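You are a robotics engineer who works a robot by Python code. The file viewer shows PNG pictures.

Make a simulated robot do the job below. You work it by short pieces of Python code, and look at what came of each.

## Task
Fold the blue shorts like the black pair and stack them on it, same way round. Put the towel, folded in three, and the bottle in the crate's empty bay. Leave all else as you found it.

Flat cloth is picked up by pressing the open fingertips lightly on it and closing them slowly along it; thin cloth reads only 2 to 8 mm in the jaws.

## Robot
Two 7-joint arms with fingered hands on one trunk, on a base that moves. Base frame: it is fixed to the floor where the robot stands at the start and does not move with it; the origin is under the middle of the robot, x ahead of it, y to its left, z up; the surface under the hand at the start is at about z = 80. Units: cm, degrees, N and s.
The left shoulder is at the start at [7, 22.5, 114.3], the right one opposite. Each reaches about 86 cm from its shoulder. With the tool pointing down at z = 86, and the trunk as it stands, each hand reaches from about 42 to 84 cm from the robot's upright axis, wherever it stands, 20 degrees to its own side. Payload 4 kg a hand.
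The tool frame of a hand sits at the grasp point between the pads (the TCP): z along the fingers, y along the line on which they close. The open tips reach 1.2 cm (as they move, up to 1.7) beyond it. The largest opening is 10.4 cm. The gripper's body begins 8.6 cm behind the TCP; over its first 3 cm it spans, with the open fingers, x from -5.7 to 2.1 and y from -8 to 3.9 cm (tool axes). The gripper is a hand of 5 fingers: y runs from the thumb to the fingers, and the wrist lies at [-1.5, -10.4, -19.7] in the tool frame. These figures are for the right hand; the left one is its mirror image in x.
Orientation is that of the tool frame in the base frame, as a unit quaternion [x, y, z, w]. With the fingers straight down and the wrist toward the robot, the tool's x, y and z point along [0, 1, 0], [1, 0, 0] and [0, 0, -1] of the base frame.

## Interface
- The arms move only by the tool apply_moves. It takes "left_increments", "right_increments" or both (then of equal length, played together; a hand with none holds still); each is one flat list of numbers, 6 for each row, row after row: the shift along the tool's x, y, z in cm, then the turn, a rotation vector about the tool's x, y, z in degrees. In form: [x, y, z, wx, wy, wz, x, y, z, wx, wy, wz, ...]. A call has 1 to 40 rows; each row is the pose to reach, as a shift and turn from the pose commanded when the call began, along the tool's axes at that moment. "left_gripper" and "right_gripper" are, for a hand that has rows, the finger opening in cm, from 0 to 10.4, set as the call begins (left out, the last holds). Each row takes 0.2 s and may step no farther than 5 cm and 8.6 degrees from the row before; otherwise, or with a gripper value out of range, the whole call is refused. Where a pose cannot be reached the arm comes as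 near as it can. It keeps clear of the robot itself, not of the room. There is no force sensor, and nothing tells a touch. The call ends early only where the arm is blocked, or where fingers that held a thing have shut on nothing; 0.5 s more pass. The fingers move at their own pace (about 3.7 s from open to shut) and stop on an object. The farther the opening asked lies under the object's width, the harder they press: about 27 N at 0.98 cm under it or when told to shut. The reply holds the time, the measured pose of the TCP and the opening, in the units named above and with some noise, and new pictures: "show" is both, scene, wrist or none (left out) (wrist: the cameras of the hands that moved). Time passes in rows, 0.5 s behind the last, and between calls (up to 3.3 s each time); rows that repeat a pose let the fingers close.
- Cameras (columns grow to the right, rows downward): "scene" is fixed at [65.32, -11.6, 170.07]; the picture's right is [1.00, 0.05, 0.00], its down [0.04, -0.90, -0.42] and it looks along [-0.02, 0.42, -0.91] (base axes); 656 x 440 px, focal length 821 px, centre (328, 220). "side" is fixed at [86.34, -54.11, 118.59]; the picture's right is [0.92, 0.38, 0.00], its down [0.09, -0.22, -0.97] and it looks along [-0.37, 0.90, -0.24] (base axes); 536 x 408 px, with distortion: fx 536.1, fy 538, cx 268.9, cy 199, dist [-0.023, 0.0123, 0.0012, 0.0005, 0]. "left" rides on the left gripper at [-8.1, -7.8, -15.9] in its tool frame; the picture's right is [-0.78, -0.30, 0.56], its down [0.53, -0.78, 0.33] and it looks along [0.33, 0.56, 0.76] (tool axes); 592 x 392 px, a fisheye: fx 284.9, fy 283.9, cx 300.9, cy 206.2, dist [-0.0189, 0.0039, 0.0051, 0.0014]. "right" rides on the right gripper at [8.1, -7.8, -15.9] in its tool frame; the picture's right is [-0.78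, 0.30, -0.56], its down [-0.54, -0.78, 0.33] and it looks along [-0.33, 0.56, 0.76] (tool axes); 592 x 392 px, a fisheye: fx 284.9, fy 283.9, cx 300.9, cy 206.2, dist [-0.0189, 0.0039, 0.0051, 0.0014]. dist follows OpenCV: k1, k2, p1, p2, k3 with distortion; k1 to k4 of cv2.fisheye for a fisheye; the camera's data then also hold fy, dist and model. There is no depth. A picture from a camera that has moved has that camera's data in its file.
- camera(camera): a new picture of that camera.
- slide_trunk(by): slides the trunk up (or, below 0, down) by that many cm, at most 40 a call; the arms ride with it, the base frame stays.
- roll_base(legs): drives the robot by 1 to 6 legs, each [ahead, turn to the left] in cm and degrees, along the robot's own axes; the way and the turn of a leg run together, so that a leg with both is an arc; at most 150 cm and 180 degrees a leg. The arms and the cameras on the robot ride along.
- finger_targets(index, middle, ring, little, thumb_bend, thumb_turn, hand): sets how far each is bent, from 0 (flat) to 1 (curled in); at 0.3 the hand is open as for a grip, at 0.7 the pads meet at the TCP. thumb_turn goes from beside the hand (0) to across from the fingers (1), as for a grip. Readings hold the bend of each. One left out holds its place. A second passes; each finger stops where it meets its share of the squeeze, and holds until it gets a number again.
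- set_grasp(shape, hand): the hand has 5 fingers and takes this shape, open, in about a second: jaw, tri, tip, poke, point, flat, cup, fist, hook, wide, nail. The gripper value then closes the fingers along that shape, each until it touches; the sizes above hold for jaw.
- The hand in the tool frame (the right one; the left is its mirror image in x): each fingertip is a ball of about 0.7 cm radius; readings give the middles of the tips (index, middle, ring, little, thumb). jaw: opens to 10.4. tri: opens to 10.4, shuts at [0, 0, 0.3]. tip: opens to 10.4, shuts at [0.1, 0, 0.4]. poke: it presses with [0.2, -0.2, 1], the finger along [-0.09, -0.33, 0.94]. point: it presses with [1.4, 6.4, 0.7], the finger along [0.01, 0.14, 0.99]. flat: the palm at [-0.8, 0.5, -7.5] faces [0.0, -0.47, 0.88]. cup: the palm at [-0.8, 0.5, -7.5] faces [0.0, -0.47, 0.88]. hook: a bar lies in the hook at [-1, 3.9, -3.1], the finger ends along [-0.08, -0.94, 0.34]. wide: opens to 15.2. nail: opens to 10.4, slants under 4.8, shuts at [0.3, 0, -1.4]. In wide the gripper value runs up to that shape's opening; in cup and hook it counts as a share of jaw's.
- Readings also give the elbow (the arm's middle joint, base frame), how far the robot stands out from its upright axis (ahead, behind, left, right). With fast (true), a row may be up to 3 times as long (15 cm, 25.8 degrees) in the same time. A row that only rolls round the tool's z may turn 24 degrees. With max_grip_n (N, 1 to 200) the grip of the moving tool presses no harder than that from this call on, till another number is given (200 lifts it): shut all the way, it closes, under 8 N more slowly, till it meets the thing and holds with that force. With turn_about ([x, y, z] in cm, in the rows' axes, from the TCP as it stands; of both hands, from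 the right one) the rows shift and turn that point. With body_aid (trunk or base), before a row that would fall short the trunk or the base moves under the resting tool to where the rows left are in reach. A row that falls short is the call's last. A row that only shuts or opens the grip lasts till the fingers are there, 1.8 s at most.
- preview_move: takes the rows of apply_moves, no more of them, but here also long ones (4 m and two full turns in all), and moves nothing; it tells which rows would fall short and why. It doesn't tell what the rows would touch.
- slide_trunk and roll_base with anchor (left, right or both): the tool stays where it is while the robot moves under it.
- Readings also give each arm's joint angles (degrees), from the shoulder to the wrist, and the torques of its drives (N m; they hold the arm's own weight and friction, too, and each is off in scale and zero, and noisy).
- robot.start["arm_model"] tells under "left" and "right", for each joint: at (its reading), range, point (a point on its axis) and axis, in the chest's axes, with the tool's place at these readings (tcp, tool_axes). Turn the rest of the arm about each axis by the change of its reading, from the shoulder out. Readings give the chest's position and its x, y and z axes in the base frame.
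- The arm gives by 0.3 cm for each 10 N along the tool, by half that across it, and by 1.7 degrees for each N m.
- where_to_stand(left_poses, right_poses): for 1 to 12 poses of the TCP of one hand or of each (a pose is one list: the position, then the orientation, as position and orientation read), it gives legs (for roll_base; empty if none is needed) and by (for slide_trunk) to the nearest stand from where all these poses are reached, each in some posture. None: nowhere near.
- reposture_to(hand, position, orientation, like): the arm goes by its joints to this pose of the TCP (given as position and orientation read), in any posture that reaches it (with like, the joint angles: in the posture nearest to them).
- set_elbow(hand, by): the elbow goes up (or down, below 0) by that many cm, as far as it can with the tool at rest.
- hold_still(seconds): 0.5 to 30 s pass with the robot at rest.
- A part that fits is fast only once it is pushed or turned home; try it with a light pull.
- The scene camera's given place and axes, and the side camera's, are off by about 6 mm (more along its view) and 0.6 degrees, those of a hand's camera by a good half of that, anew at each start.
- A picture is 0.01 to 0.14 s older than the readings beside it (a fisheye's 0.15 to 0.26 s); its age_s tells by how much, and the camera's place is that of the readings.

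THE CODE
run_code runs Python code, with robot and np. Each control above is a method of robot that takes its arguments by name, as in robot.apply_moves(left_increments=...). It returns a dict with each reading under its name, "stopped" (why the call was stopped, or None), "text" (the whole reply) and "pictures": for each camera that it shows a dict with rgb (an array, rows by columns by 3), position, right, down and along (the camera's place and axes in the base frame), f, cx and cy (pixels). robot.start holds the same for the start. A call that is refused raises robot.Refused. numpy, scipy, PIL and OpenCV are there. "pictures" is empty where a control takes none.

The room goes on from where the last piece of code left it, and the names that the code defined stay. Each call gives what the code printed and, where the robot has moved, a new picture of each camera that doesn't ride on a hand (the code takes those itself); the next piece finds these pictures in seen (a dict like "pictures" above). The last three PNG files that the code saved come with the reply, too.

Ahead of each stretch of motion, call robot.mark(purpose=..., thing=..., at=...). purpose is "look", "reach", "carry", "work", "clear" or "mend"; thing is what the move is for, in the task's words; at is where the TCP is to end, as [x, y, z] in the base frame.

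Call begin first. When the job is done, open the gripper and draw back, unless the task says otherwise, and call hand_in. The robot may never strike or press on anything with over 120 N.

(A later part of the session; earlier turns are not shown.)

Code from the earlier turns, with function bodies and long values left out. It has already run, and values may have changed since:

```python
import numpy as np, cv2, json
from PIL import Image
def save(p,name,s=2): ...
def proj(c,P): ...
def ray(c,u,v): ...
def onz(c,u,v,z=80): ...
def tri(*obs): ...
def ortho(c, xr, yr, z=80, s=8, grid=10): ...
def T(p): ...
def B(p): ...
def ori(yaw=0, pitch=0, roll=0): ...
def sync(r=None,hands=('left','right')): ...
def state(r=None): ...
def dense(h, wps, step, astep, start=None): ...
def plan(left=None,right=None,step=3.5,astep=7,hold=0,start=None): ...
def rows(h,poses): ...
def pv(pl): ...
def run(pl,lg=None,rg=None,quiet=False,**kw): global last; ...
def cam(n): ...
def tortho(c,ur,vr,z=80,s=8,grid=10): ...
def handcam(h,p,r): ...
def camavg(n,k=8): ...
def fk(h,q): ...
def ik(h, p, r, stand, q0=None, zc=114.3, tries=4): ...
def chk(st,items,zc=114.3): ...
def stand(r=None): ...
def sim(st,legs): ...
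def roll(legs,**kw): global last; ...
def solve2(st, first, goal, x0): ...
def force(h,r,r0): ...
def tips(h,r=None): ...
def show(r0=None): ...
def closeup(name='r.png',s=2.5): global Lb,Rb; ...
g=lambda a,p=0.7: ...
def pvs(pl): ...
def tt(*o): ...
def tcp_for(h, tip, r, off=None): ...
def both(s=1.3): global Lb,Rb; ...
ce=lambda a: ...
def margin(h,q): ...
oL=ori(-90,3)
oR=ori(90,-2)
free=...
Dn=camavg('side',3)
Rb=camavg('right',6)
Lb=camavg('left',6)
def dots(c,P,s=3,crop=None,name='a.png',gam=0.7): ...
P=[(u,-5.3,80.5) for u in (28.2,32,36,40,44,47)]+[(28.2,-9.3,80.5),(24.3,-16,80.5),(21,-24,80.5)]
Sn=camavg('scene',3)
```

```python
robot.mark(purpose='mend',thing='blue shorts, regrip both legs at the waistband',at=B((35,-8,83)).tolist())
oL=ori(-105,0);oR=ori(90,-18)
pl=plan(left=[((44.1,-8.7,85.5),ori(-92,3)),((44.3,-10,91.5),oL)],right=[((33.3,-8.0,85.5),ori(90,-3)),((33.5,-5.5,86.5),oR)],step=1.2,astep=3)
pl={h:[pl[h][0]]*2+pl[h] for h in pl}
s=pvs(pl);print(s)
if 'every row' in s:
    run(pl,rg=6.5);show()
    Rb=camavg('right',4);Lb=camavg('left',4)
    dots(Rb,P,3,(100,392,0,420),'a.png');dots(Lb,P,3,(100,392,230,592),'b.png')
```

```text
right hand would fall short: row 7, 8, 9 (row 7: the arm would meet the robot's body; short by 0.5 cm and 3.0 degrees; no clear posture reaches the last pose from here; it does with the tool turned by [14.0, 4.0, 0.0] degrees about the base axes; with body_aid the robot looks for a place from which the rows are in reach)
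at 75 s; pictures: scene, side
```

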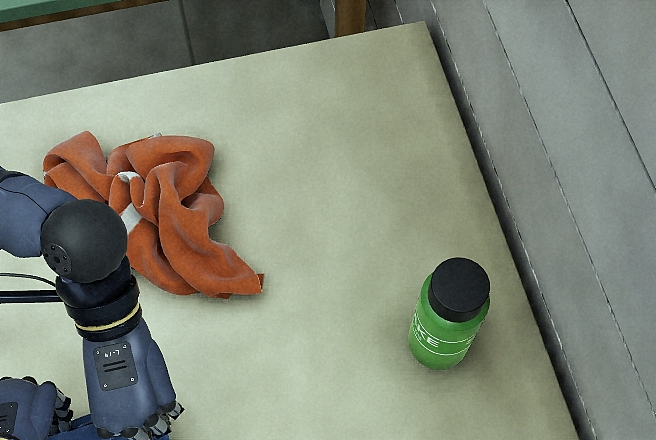

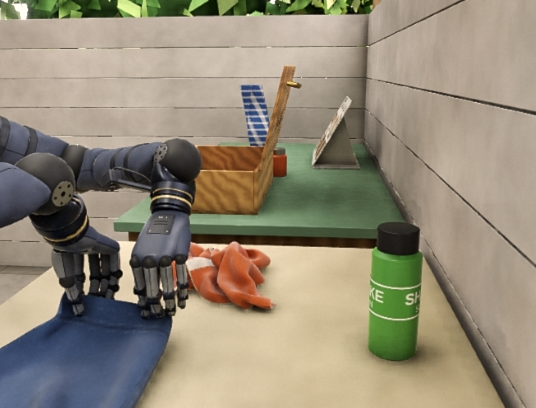

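```python
def scoop(oL,oR,zl=91.5):
    return plan(left=[((44.3,-10,zl),oL)]*4,right=[((33.5,-6,86.5),oR),((37,-6.5,83),oR),((37,-10,83.5),oR),((34,-10,83.5),oR)],step=2,astep=4)
for lo in [(-105,0,0),(-100,0,-20),(-90,15,-20)]:
  for ro in [(90,-18,0),(90,-10,0),(75,-15,0),(90,0,0)]:
    print(lo,ro,pvs(scoop(ori(*lo),ori(*ro)))[:150])
```

```text
(-105, 0, 0) (90, -18, 0) right hand would fall short: row 3, 4, 5, 6, 7, 8, 9, 10 (row 3: the arm would meet the robot's body; short by 0.5 cm and 3.0 degrees; another posture
(-105, 0, 0) (90, -10, 0) right hand would fall short: row 4, 5, 6, 7, 8 (row 4: the arm would meet the robot's body; short by 0.3 cm and 1.0 degrees; another posture of the ar
(-105, 0, 0) (75, -15, 0) right hand would fall short: row 5, 6, 7, 8, 9 (row 5: the arm would meet the robot's body; short by 0.6 cm and 4.0 degrees; another posture of the ar
(-105, 0, 0) (90, 0, 0) every row is in reach
(-100, 0, -20) (90, -18, 0) right hand would fall short: row 5, 6, 7, 8, 9, 10, 11, 12 (row 5: the arm can't take that pose from this posture; short by 0.7 cm and 4.0 degrees; an
(-100, 0, -20) (90, -10, 0) right hand would fall short: row 6, 7, 8, 9, 10 (row 6: the arm would meet the robot's body; short by 0.3 cm and 1.0 degrees; another posture of the a
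(-100, 0, -20) (75, -15, 0) right hand would fall short: row 6, 7, 8, 9, 10 (row 6: the arm would meet the robot's body; short by 0.6 cm and 5.0 degrees; another posture of the a
(-100, 0, -20) (90, 0, 0) every row is in reach
(-90, 15, -20) (90, -18, 0) right hand would fall short: row 5, 6, 7, 8, 9, 10, 11, 12 (row 5: the arm can't take that pose from this posture; short by 0.7 cm and 4.0 degrees; an
(-90, 15, -20) (90, -10, 0) right hand would fall short: row 6, 7, 8, 9, 10 (row 6: the arm would meet the robot's body; short by 0.3 cm and 1.0 degrees; another posture of the a
(-90, 15, -20) (75, -15, 0) right hand would fall short: row 6, 7, 8, 9, 10 (row 6: the arm would meet the robot's body; short by 0.6 cm and 5.0 degrees; another posture of the a
(-90, 15, -20) (90, 0, 0) every row is in reach
at 75 s; pictures: scene, side
```

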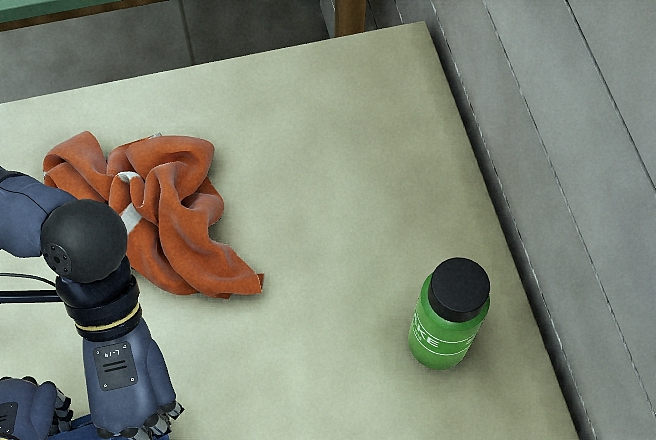

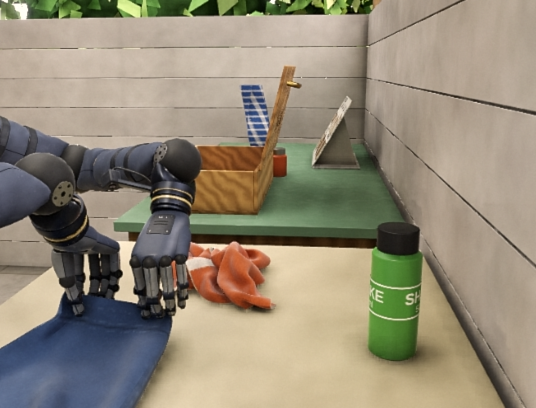

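```python
oL=ori(-100,0,-5);oR=ori(90,-2)
pl=plan(left=[((44.1,-8.7,85.6),ori(-91,3)),((44.0,-10.3,91.5),oL)],right=[((33.3,-8.2,85.6),ori(90,-2)),((33.3,-6.2,87),oR)],step=1.2,astep=3)
pl={h:[pl[h][0]]*2+pl[h] for h in pl}
s=pvs(pl);print(s)
if 'every row' in s:
    run(pl,rg=7);show()
    Rb=camavg('right',4);Lb=camavg('left',4)
    dots(Rb,P,3,(100,392,0,420),'a.png');dots(Lb,P,3,(100,392,230,592),'b.png')
```

```text
every row is in reach
left T [ 44.06 -10.27  91.5 ] cmdT [ 44.  -10.3  91.5] angerr 0.2 w 0.0 q [47.7, 52.3, -33.5, 92.3, 99.0, -93.0, -51.9] elb [ 25.  17. 101.]
right T [33.33 -6.22 86.95] cmdT [33.3 -6.2 87. ] angerr 0.2 w 7.24 q [75.2, -16.1, -86.4, 69.1, 88.4, -59.6, -25.6] elb [ 21. -44. 106.]
t 77.6 stopped None base [-4.29, -25.12, 0.3] chest [-3.98, -24.88, 114.29]
left tips [[43.14, -10.37, 91.24], [45.0, -10.65, 91.12], [46.73, -10.72, 91.27], [48.38, -11.18, 92.36], [44.11, -9.28, 91.08]] bend [0.69, 0.71, 0.72, 0.72, 0.7, 1.0] F 
right tips [[32.84, -2.03, 86.46], [34.49, -2.06, 86.39], [36.11, -1.91, 86.79], [37.58, -1.76, 88.13], [33.31, -10.44, 86.79]] bend [0.43, 0.43, 0.43, 0.43, 0.42, 0.99] F
at 78 s; pictures: scene, side, a.png, b.png
```

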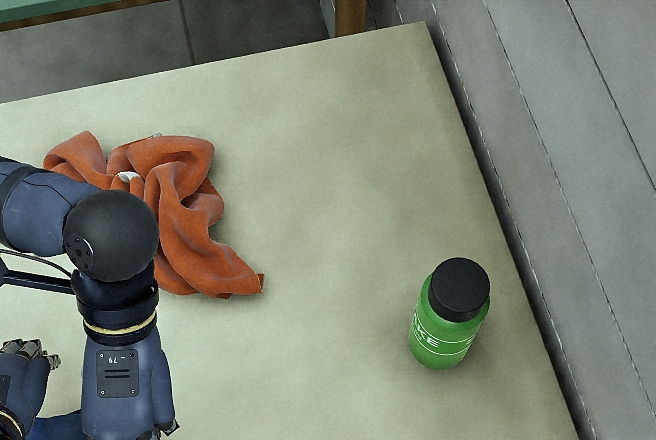

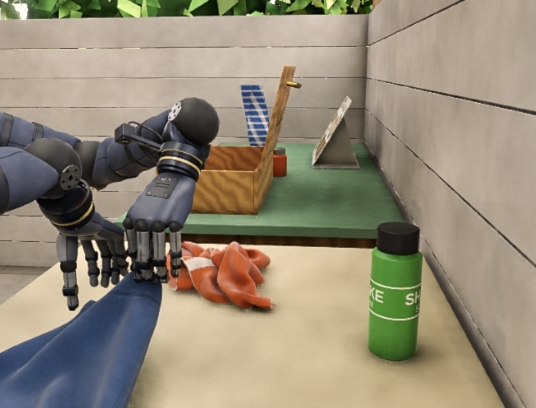

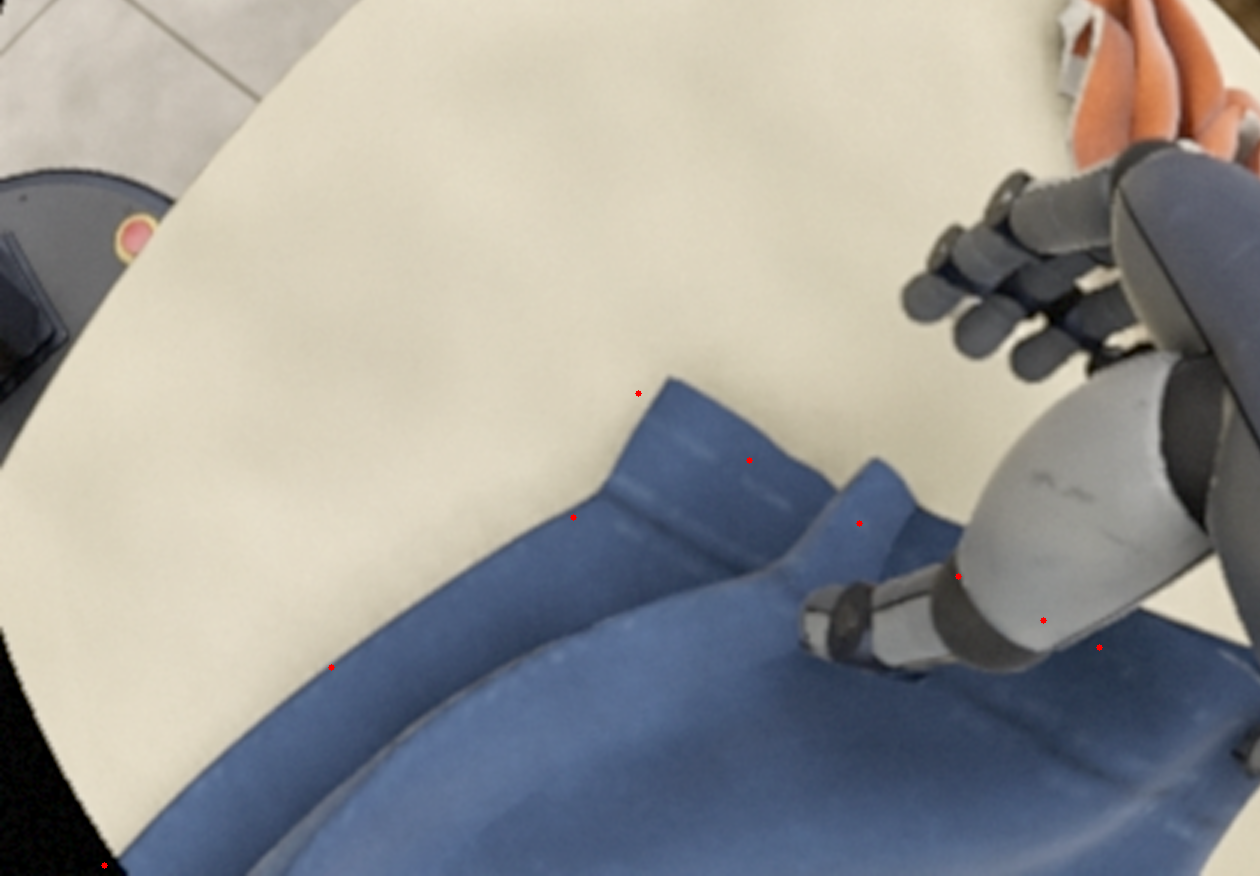

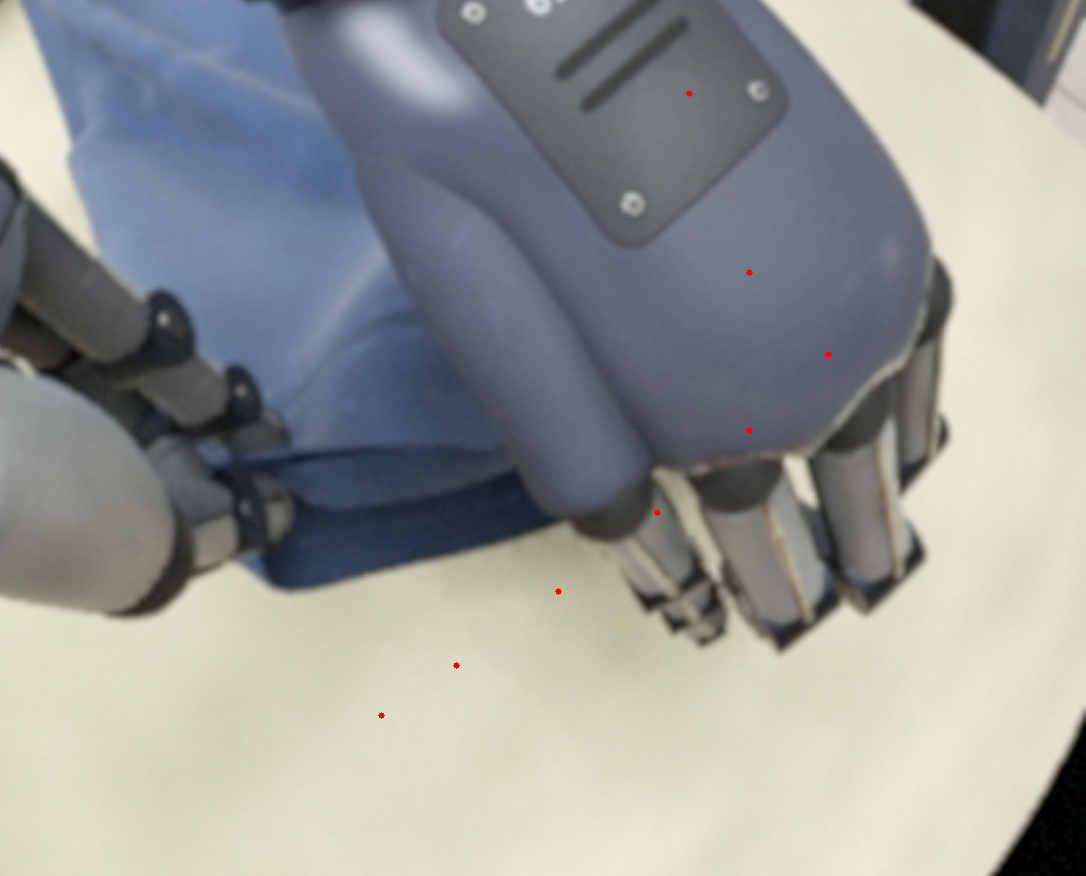

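```python
Sn=camavg('scene',6);Dn=camavg('side',6)
for px in [(325,296),(360,289),(390,281),(416.7,273.3)]:
    print(px,[T(onz(Lb,*px,z)).round(1).tolist() for z in (81,82.5,84,86,88)])
print('N corner',[T(onz(Rb,223.3,225.7,z)).round(1).tolist() for z in (80.5,81.5,82.5)])
print('N edge',[T(onz(Rb,277,261.5,z)).round(1).tolist() for z in (80.5,81.5,82.5)])
print('F corner',tt((Rb,292,253),(Dn,91,300)))
for px in [(25,422),(50,417),(78,411)]:
    print(px,[T(onz(Sn,*px,z)).round(1).tolist() for z in (81,82.5,84,86,88)])
save(g(Sn['rgb'][370:440,0:120],0.55),'a.png',8);save(g(Dn['rgb'][250:408,0:200],0.7),'b.png',5)
```

```text
(325, 296) [[47.4, -10.8, 81.0], [47.0, -10.3, 82.5], [46.5, -9.8, 84.0], [45.9, -9.1, 86.0], [45.2, -8.4, 88.0]]
(360, 289) [[44.0, -9.2, 81.0], [43.7, -8.8, 82.5], [43.4, -8.4, 84.0], [43.0, -7.8, 86.0], [42.7, -7.2, 88.0]]
(390, 281) [[41.1, -8.0, 81.0], [41.0, -7.7, 82.5], [40.8, -7.3, 84.0], [40.7, -6.8, 86.0], [40.5, -6.3, 88.0]]
(416.7, 273.3) [[38.6, -7.0, 81.0], [38.6, -6.7, 82.5], [38.6, -6.4, 84.0], [38.7, -6.0, 86.0], [38.7, -5.6, 88.0]]
N corner [[28.8, -4.4, 80.5], [28.7, -4.8, 81.5], [28.5, -5.2, 82.5]]
N edge [[34.7, -4.7, 80.5], [34.3, -5.1, 81.5], [33.9, -5.5, 82.5]]
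F corner (array([33.4, -5.5, 85.2]), [0.2, 0.2])
(25, 422) [[31.9, -4.8, 81.0], [32.4, -5.2, 82.5], [32.8, -5.7, 84.0], [33.5, -6.2, 86.0], [34.1, -6.8, 88.0]]
(50, 417) [[34.6, -4.9, 81.0], [35.0, -5.3, 82.5], [35.4, -5.8, 84.0], [36.0, -6.3, 86.0], [36.5, -6.9, 88.0]]
(78, 411) [[37.6, -5.0, 81.0], [37.9, -5.4, 82.5], [38.3, -5.8, 84.0], [38.8, -6.4, 86.0], [39.3, -7.0, 88.0]]
at 78 s; pictures: a.png, b.png
```

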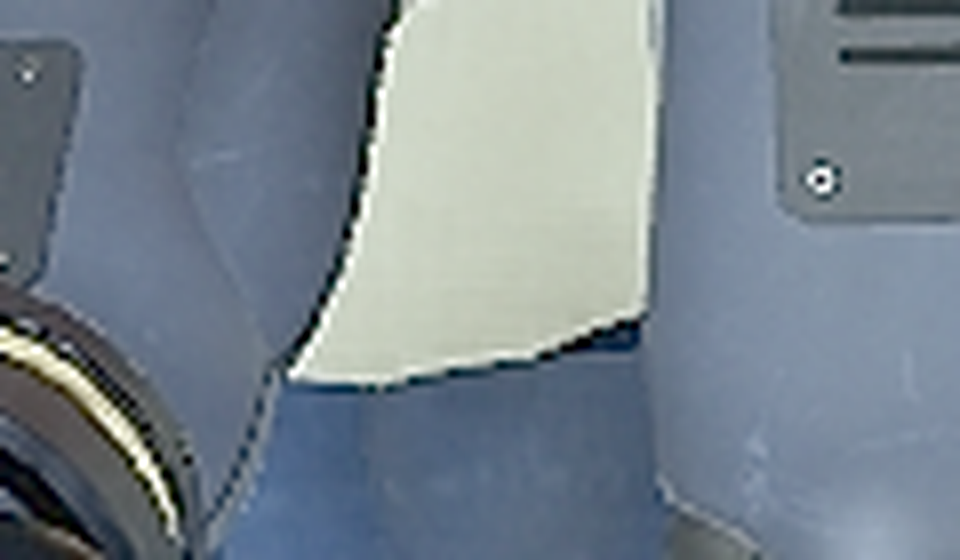

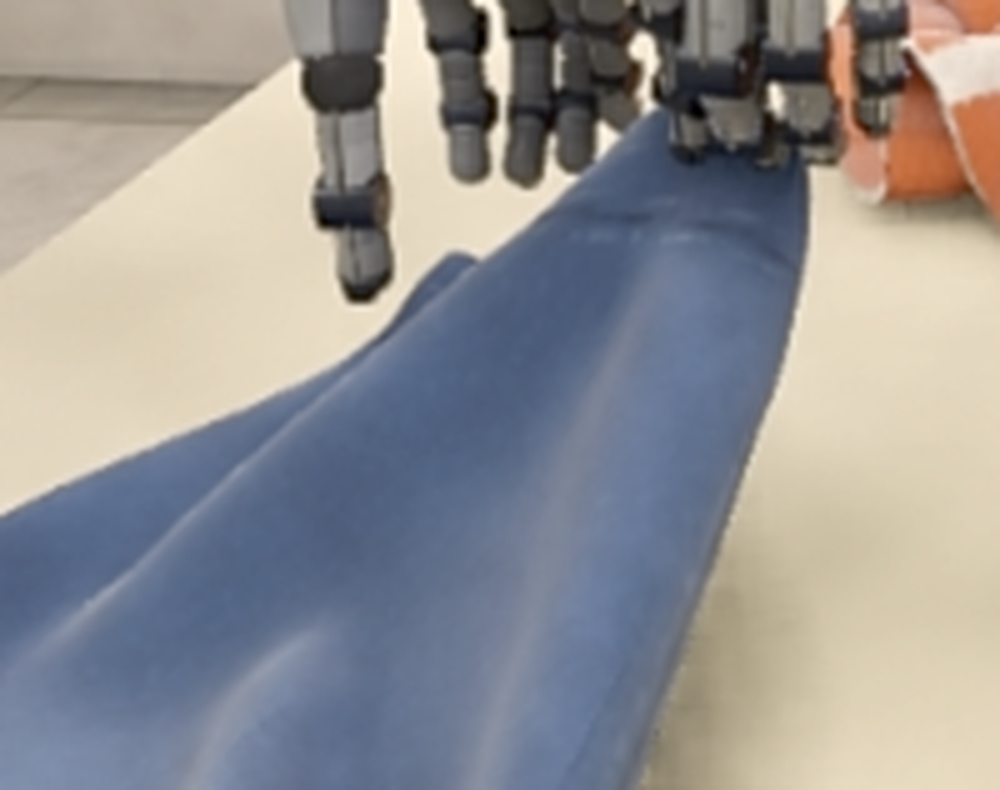

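```python
roll([[3,14]],anchor='both')
def fo(w): return (-1.1,w/2+0.75,0.35)   # right middle fingertip at opening w
oL=ori(-110,0,-8);oR=ori(90,-20)
Rw=[((37.3,-2.5,84.5),7),((37.3,-3.3,81.4),7),((37.3,-8.0,81.4),7),((37.0,-8.9,83),7)]
pl=plan(left=[((44.1,-10.3,91.5),oL)]*4,right=[(tcp_for('right',p,oR,fo(w)),oR) for p,w in Rw],step=1.5,astep=5)
print(pvs(pl))
```

```text
left T [ 44.05 -10.61  91.47] cmdT [ 44.05 -10.61  91.47] angerr 0.0 w 0.0 q [56.5, 34.1, -42.1, 86.7, 93.7, -96.5, -52.3] elb [ 25.  15. 100.]
right T [33.35 -6.43 87.01] cmdT [33.35 -6.43 87.01] angerr 0.0 w 7.24 q [76.7, 2.6, -87.9, 90.5, 80.1, -56.4, -6.0] elb [ 30. -47. 107.]
t 80.8 stopped None base [-1.05, -24.89, 14.4] chest [-1.09, -24.52, 114.25]
stand [ -8.2 -23.5  -2.3]
every row is in reach
at 81 s; pictures: scene, side
```

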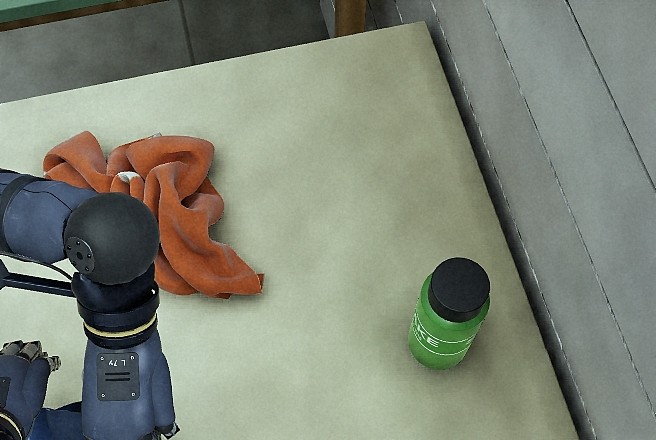

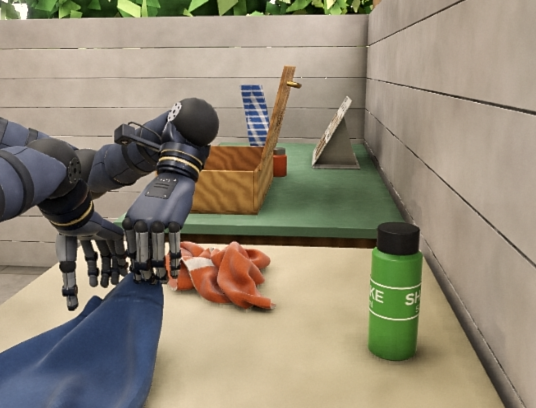

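```python
pl=plan(left=[((44.1,-10.3,91.5),oL)]*3,right=[(tcp_for('right',p,oR,fo(w)),oR) for p,w in Rw[:3]],step=1.5,astep=5)
run(pl);show()
Rb=camavg('right',4);Lb=camavg('left',4)
dots(Rb,[],3,(100,392,60,420),'a.png',0.6);dots(Lb,[],3,(100,392,230,592),'b.png',0.6)
```

```text
left T [ 44.12 -10.37  91.54] cmdT [ 44.1 -10.3  91.5] angerr 0.3 w 0.0 q [61.0, 31.0, -46.0, 78.9, 97.4, -103.1, -61.0] elb [ 27.  14. 101.]
right T [ 36.15 -11.9   83.21] cmdT [ 36.2  -11.87  83.18] angerr 0.3 w 5.71 q [80.3, -0.9, -94.0, 81.3, 83.6, -68.1, -10.2] elb [ 30. -45. 108.]
t 83.5 stopped None base [-1.05, -24.89, 14.4] chest [-1.11, -24.55, 114.18]
left tips [[43.19, -10.3, 91.33], [44.97, -10.9, 91.11], [46.66, -11.27, 91.16], [48.25, -12.04, 92.17], [44.33, -9.39, 91.13]] bend [0.69, 0.71, 0.72, 0.72, 0.7, 1.0] F 
right tips [[35.58, -8.67, 81.58], [37.22, -8.55, 81.54], [38.93, -8.71, 82.03], [40.47, -8.22, 83.17], [36.15, -15.22, 84.05]] bend [0.47, 0.47, 0.5, 0.5, 0.47, 1.0] F
at 83 s; pictures: scene, side, a.png, b.png
```

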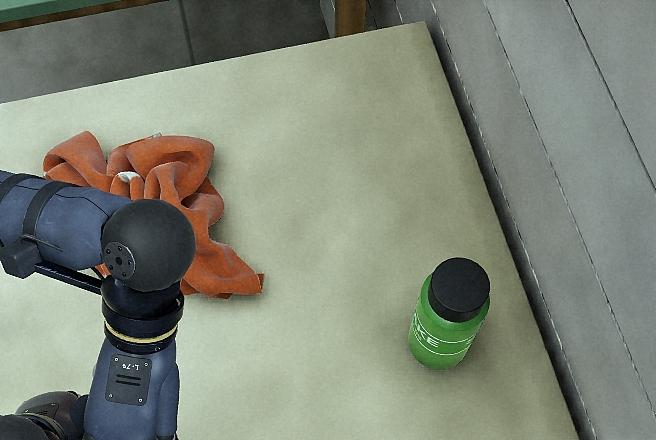

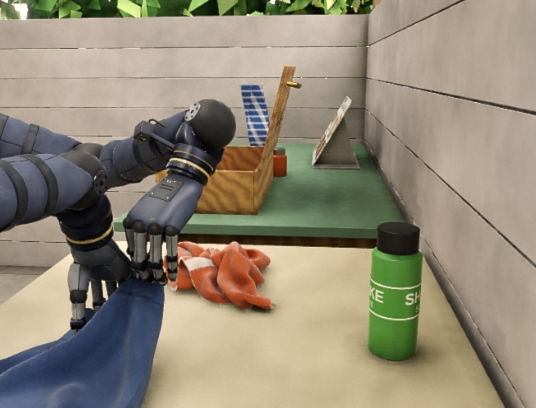

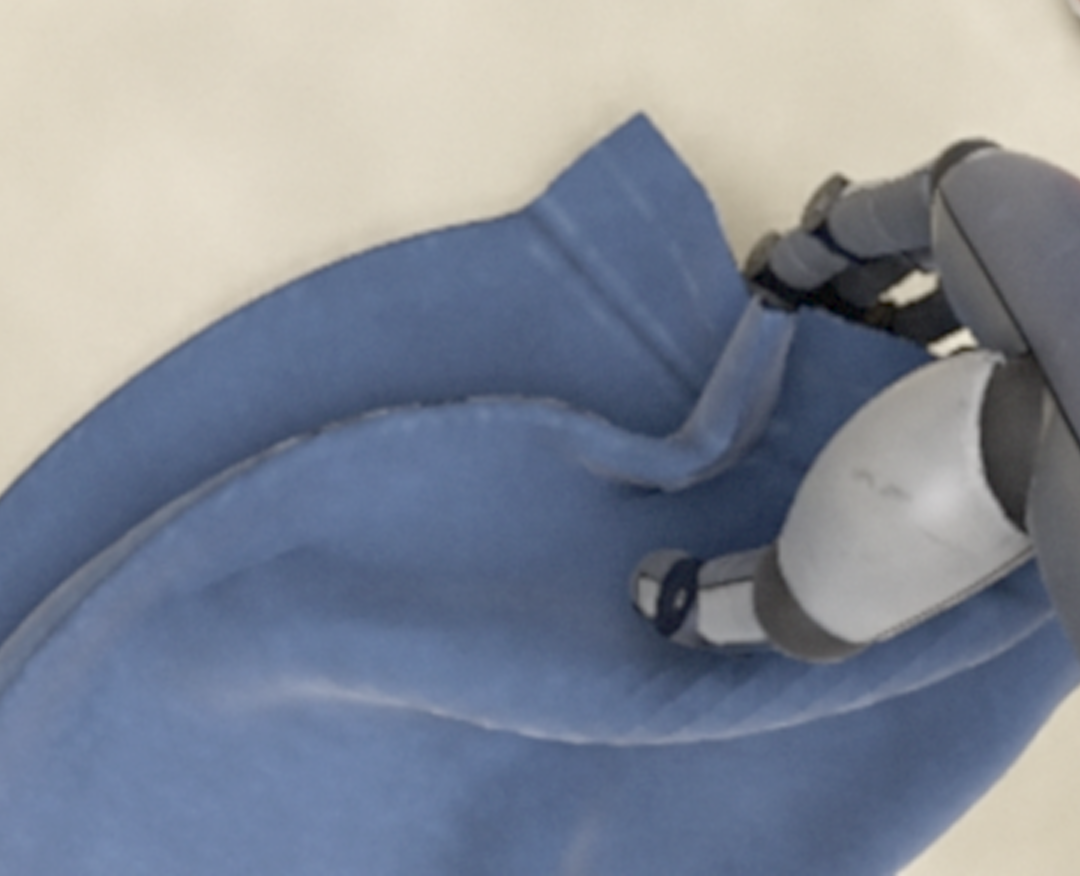

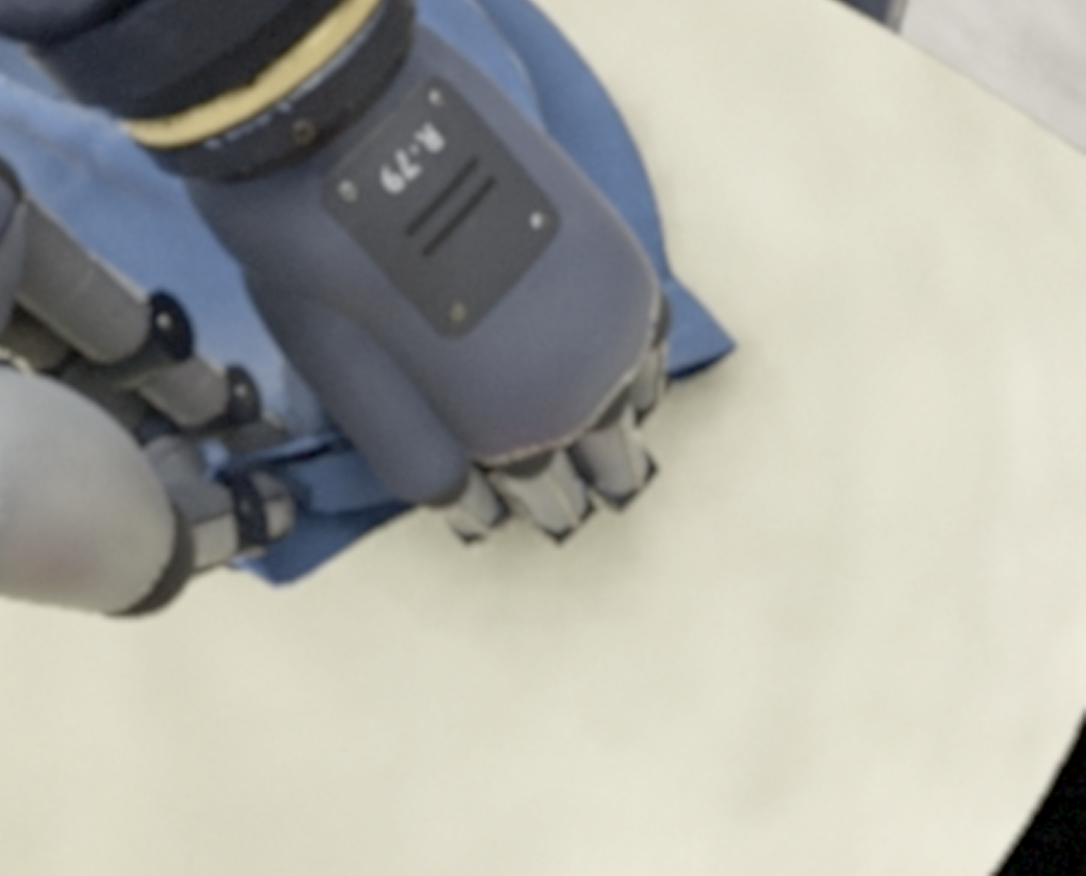

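```python
oL=ori(-108,0,-8);oR=ori(90,-14)
tip=np.array((35.9,-9.3,84.0))
pl=plan(left=[((44.6,-9.8,88.3),oL)],right=[(tcp_for('right',tip,oR,fo(5.7)),oR)],step=1.0,astep=3)
s=pvs(pl);print(s)
if 'every row' in s:
    run(pl);show()
    Rb=camavg('right',3);dots(Rb,[],3,(100,392,60,420),'a.png',0.6)
```

```text
every row is in reach
left T [44.59 -9.87 88.27] cmdT [44.6 -9.8 88.3] angerr 0.3 w 0.0 q [57.7, 31.8, -46.1, 77.9, 95.2, -99.7, -63.2] elb [ 26.  14. 100.]
right T [ 34.81 -12.76  85.29] cmdT [ 34.8  -12.71  85.21] angerr 0.2 w 7.17 q [80.1, 5.3, -91.2, 90.1, 83.2, -65.2, -8.2] elb [ 30. -49. 108.]
t 84.8 stopped None base [-1.05, -24.89, 14.4] chest [-1.11, -24.54, 114.18]
left tips [[43.66, -9.84, 88.05], [45.46, -10.37, 87.84], [47.17, -10.67, 87.91], [48.78, -11.37, 88.92], [44.77, -8.89, 87.85]] bend [0.69, 0.71, 0.72, 0.72, 0.7, 1.0] F 
right tips [[34.2, -8.79, 83.88], [35.97, -8.86, 83.96], [37.64, -8.84, 84.25], [39.03, -8.5, 85.54], [34.81, -17.02, 85.98]] bend [0.43, 0.44, 0.44, 0.45, 0.43, 0.99] F
at 85 s; pictures: scene, side, a.png
```

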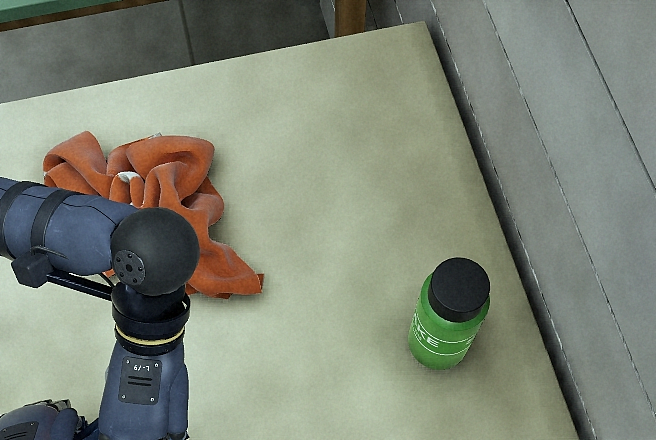

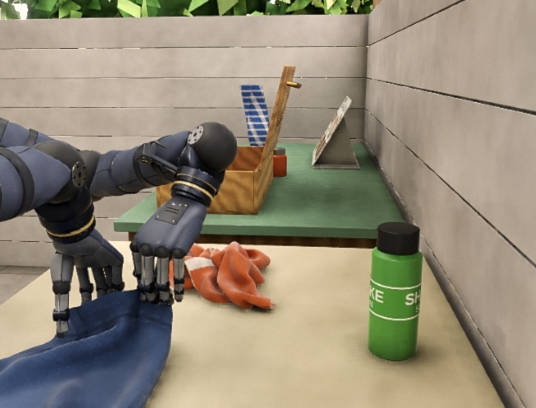

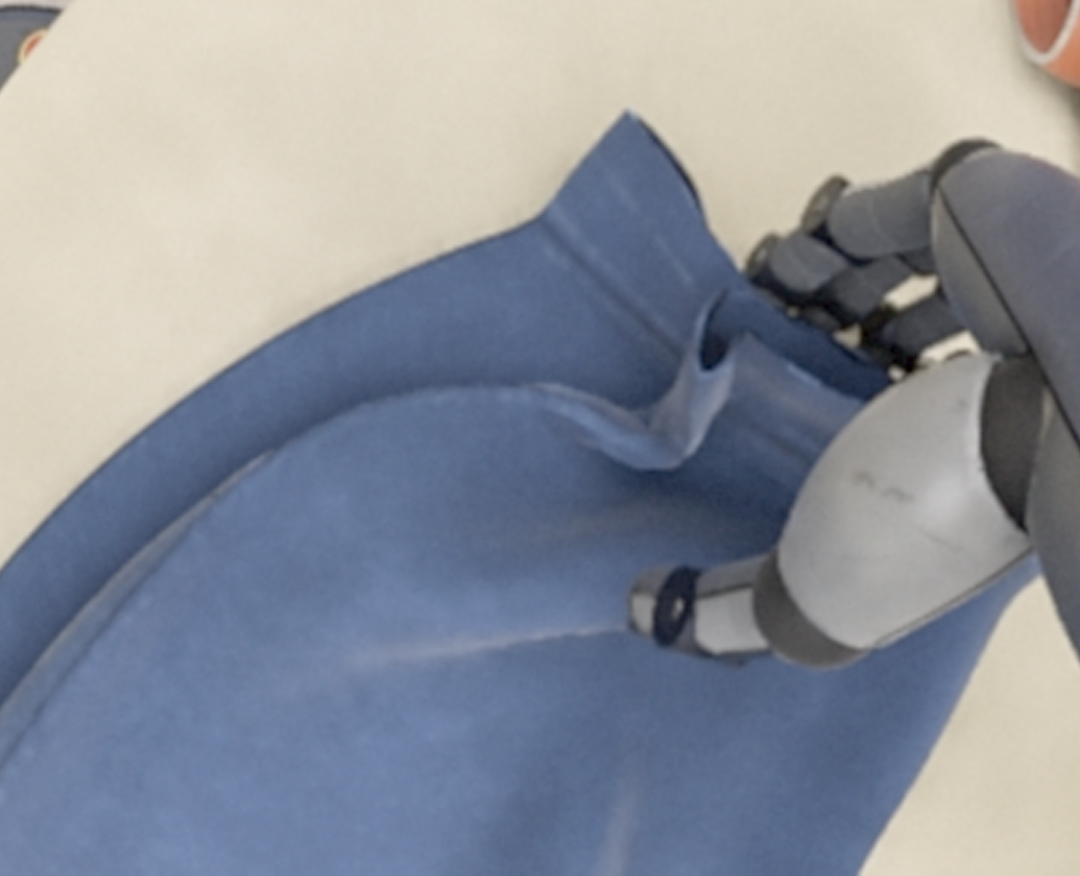

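```python
tip=np.array((35.5,-9.3,84.2))
pl=plan(right=[(tcp_for('right',tip,oR,fo(0)),oR)],step=0.29,hold=3)
print(len(pl['right']),pvs(pl))
run(pl,rg=0,max_grip_n=15);show()
closeup('a.png')
robot.mark(purpose='work',thing='blue shorts, waist over the legs',at=B((38,-44,83)).tolist())
oL=ori(-97,0,-3);oR=ori(90,-8)
pl=plan(left=[((45.2,-7.5,93),oL)],right=[((34.2,-7.5,91.5),oR)],step=1.5,astep=3)
s=pvs(pl);print(s)
if 'every row' in s:
    run(pl);show();both()
```

```text
13 every row is in reach
left T [44.58 -9.89 88.28] cmdT [44.6 -9.8 88.3] angerr 0.3 w 0.0 q [57.7, 31.7, -46.1, 78.0, 95.2, -99.7, -63.1] elb [ 26.  14. 100.]
right T [ 34.39 -10.    84.71] cmdT [34.4  -9.94 84.72] angerr 0.1 w 0.0 q [79.3, 0.6, -91.5, 86.2, 82.3, -65.1, -7.4] elb [ 30. -46. 108.]
t 88.1 stopped None base [-1.05, -24.89, 14.4] chest [-1.11, -24.54, 114.18]
left tips [[43.64, -9.86, 88.06], [45.45, -10.39, 87.85], [47.15, -10.69, 87.92], [48.77, -11.39, 88.93], [44.75, -8.9, 87.86]] bend [0.69, 0.71, 0.72, 0.72, 0.7, 1.0] F 
right tips [[33.65, -9.76, 84.13], [35.53, -9.74, 84.16], [37.18, -10.09, 84.73], [38.76, -9.53, 85.84], [34.51, -11.24, 84.56]] bend [0.7, 0.71, 0.72, 0.72, 0.7, 1.0] F 
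every row is in reach
left T [45.21 -7.52 92.97] cmdT [45.2 -7.5 93. ] angerr 0.3 w 0.0 q [57.4, 38.4, -40.9, 86.8, 95.2, -95.5, -53.3] elb [ 24.  17. 101.]
right T [34.23 -7.52 91.51] cmdT [34.2 -7.5 91.5] angerr 0.2 w 0.0 q [83.1, 0.3, -85.5, 87.8, 85.9, -65.4, -6.3] elb [ 31. -46. 110.]
t 89.7 stopped None base [-1.05, -24.89, 14.4] chest [-1.09, -24.54, 114.34]
left tips [[44.3, -7.67, 92.68], [46.19, -7.85, 92.63], [47.91, -7.82, 92.84], [49.54, -8.19, 93.99], [45.23, -6.52, 92.54]] bend [0.69, 0.71, 0.72, 0.72, 0.7, 1.0] F 
right tips [[33.78, -7.17, 91.02], [35.37, -7.2, 90.99], [37.02, -7.61, 91.53], [38.6, -7.16, 92.69], [34.25, -8.65, 91.23]] bend [0.68, 0.7, 0.72, 0.72, 0.7, 1.0] F
at 90 s; pictures: scene, side, a.png, r.png
```

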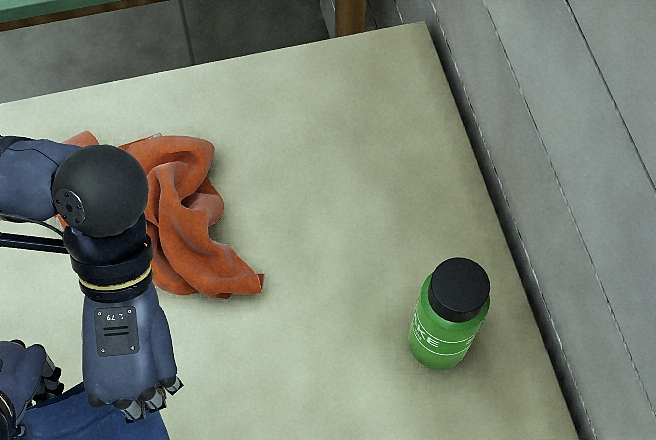

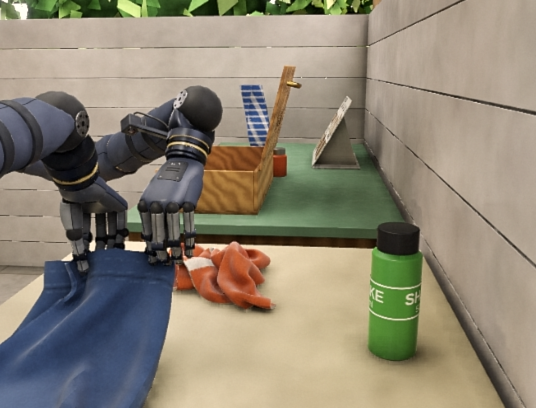

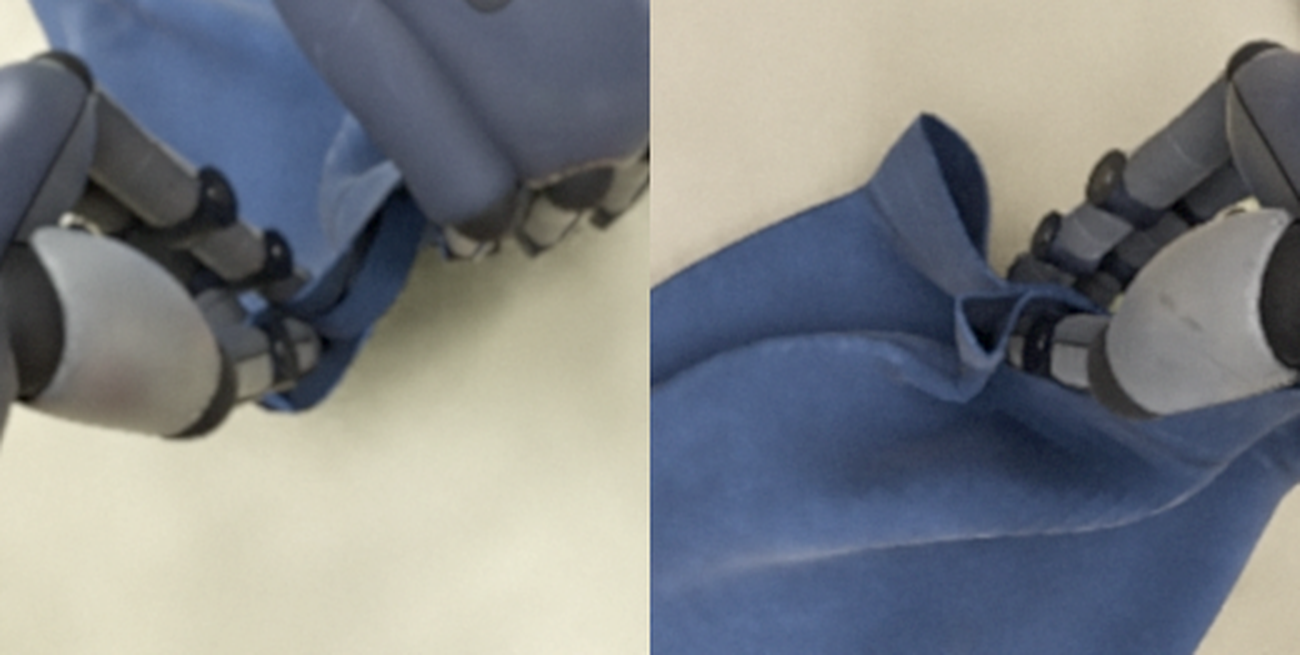

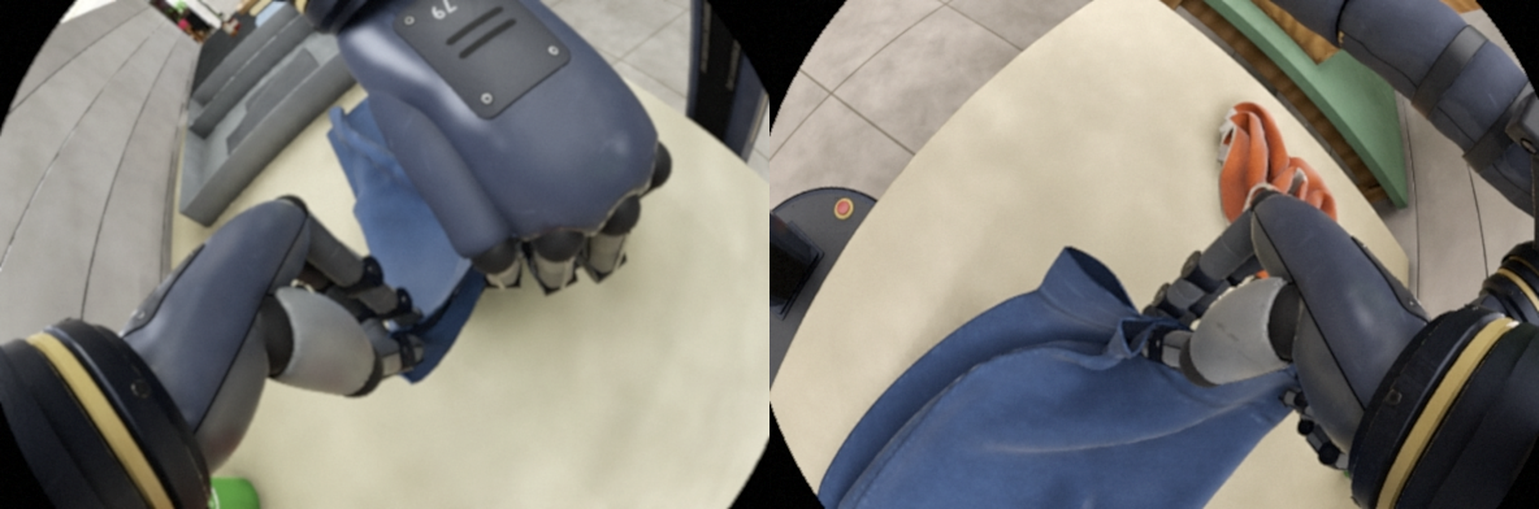

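```python
oL=ori(-94,0,-2);oR=ori(90,-3)
pl=plan(left=[((45.5,1.5,94.5),oL)],right=[((34.0,1.5,93.5),oR)],step=1.5,astep=3)
s=pvs(pl);print(s)
if 'every row' in s:
    run(pl);show();both()
    save(g(tortho(Lb,(10,60),(-60,5),z=80.7,s=12,grid=5)),'o1.png',1)
```

```text
every row is in reach
left T [45.51  1.52 94.52] cmdT [45.5  1.5 94.5] angerr 0.2 w 0.0 q [57.2, 47.8, -37.4, 84.1, 99.7, -98.6, -59.9] elb [ 21.  22. 103.]
right T [34.02  1.53 93.48] cmdT [34.   1.5 93.5] angerr 0.4 w 0.0 q [86.0, -12.6, -86.1, 73.7, 89.0, -60.1, -7.7] elb [ 30. -38. 112.]
t 91.7 stopped None base [-1.05, -24.89, 14.4] chest [-1.11, -24.47, 114.23]
left tips [[44.62, 1.32, 94.21], [46.51, 1.23, 94.19], [48.22, 1.35, 94.43], [49.85, 1.06, 95.61], [45.48, 2.51, 94.09]] bend [0.69, 0.71, 0.72, 0.72, 0.7, 1.0] F 
right tips [[33.57, 1.92, 93.03], [35.22, 1.97, 92.95], [36.81, 1.44, 93.49], [38.39, 1.8, 94.68], [34.05, 0.43, 93.1]] bend [0.68, 0.7, 0.72, 0.72, 0.7, 1.0] F
at 92 s; pictures: scene, side, r.png, o1.png
```

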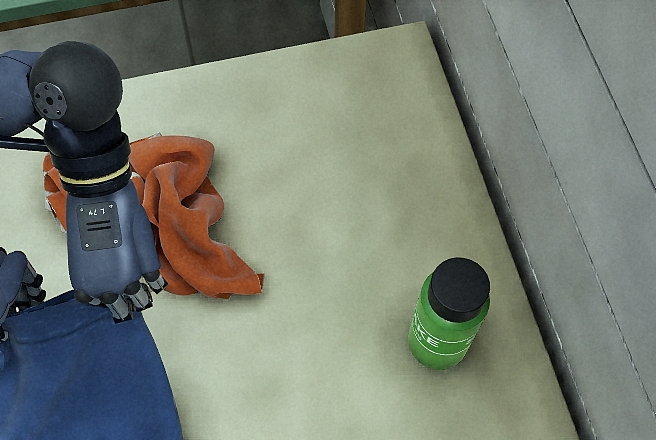

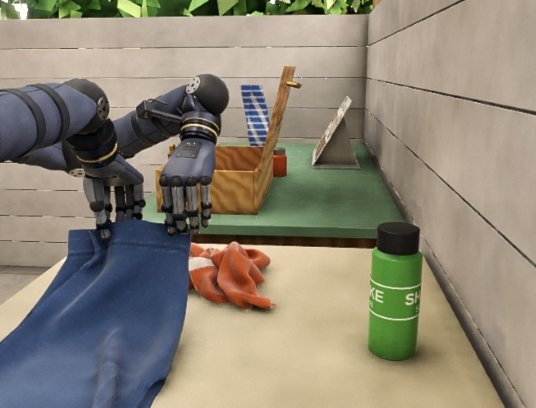

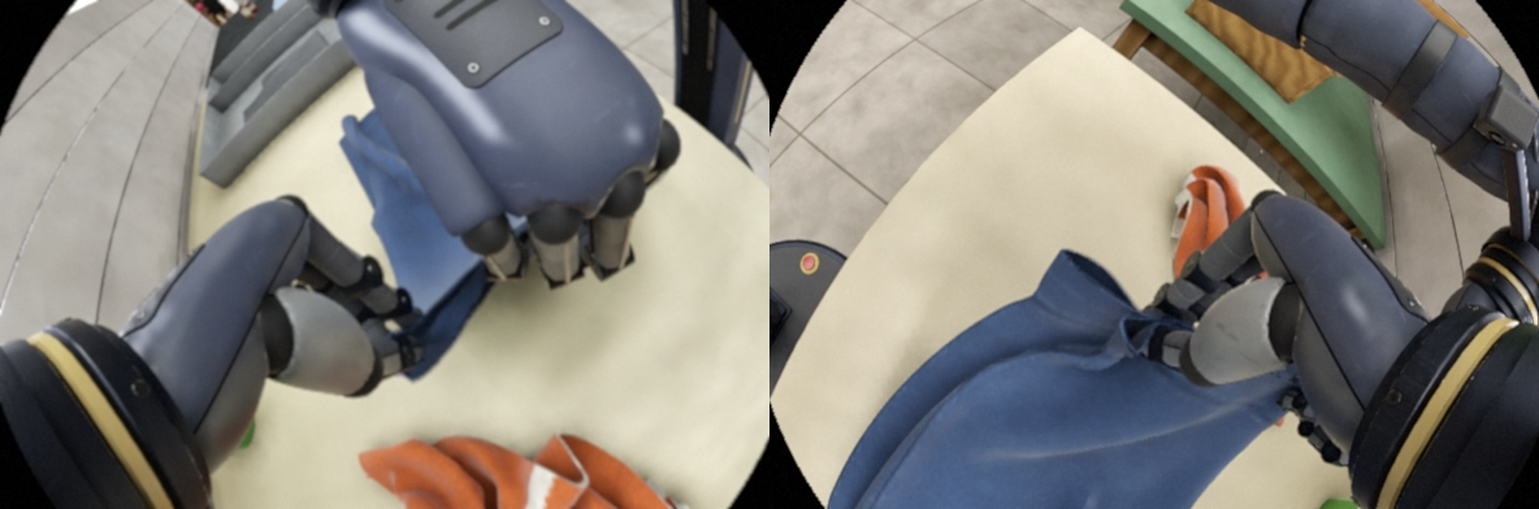

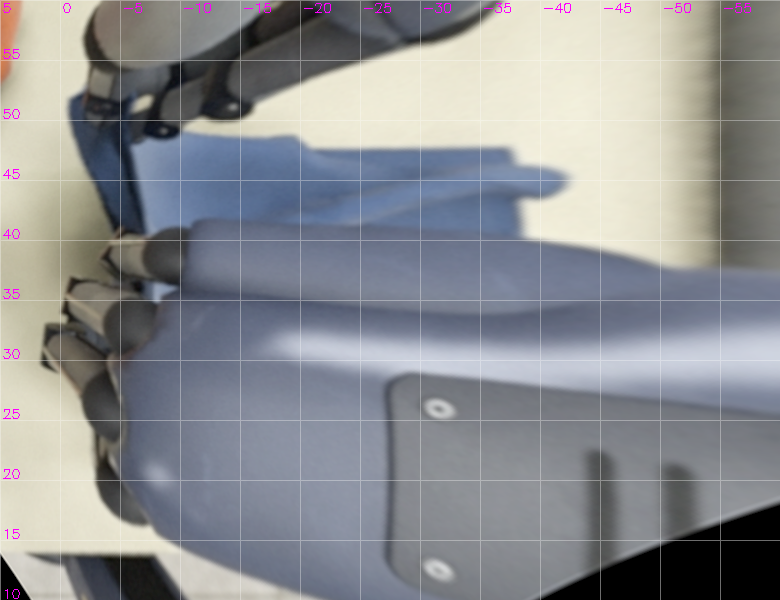

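```python
arc=[(-6,98,0.0),(-14,100,0.2),(-23,99,0.45),(-32,94.5,0.7),(-39.5,88.5,1.0)]
pl=plan(left=[((45.7+1.1*f,v,z+0.3),ori(-92,-14*f)) for v,z,f in arc],right=[((34.2+1.1*f,v,z),ori(90,22*f)) for v,z,f in arc],step=2.4,astep=4)
s=pvs(pl);print(s)
if 'every row' in s:
    run(pl);show();both()
```

```text
every row is in reach
left T [ 46.75 -39.51  88.82] cmdT [ 46.8 -39.5  88.8] angerr 0.1 w 0.0 q [76.9, -6.9, -72.7, 54.0, 80.4, -77.4, -32.5] elb [ 31.  -8. 107.]
right T [ 35.33 -39.5   88.49] cmdT [ 35.3 -39.5  88.5] angerr 0.3 w 0.0 q [55.1, 60.9, -65.9, 105.7, 126.0, -55.7, -69.9] elb [ 11. -75. 105.]
t 97.1 stopped None base [-1.05, -24.89, 14.4] chest [-1.1, -24.5, 114.23]
left tips [[45.88, -39.65, 88.43], [47.77, -39.68, 88.49], [49.47, -39.58, 88.84], [51.05, -40.1, 90.0], [46.71, -38.44, 88.64]] bend [0.69, 0.71, 0.72, 0.72, 0.7, 1.0] F 
right tips [[34.96, -38.85, 88.17], [36.53, -38.88, 88.21], [38.17, -39.47, 88.46], [39.69, -39.78, 89.71], [35.44, -40.48, 87.89]] bend [0.67, 0.7, 0.71, 0.72, 0.69, 1.0] F
at 97 s; pictures: scene, side, r.png
```

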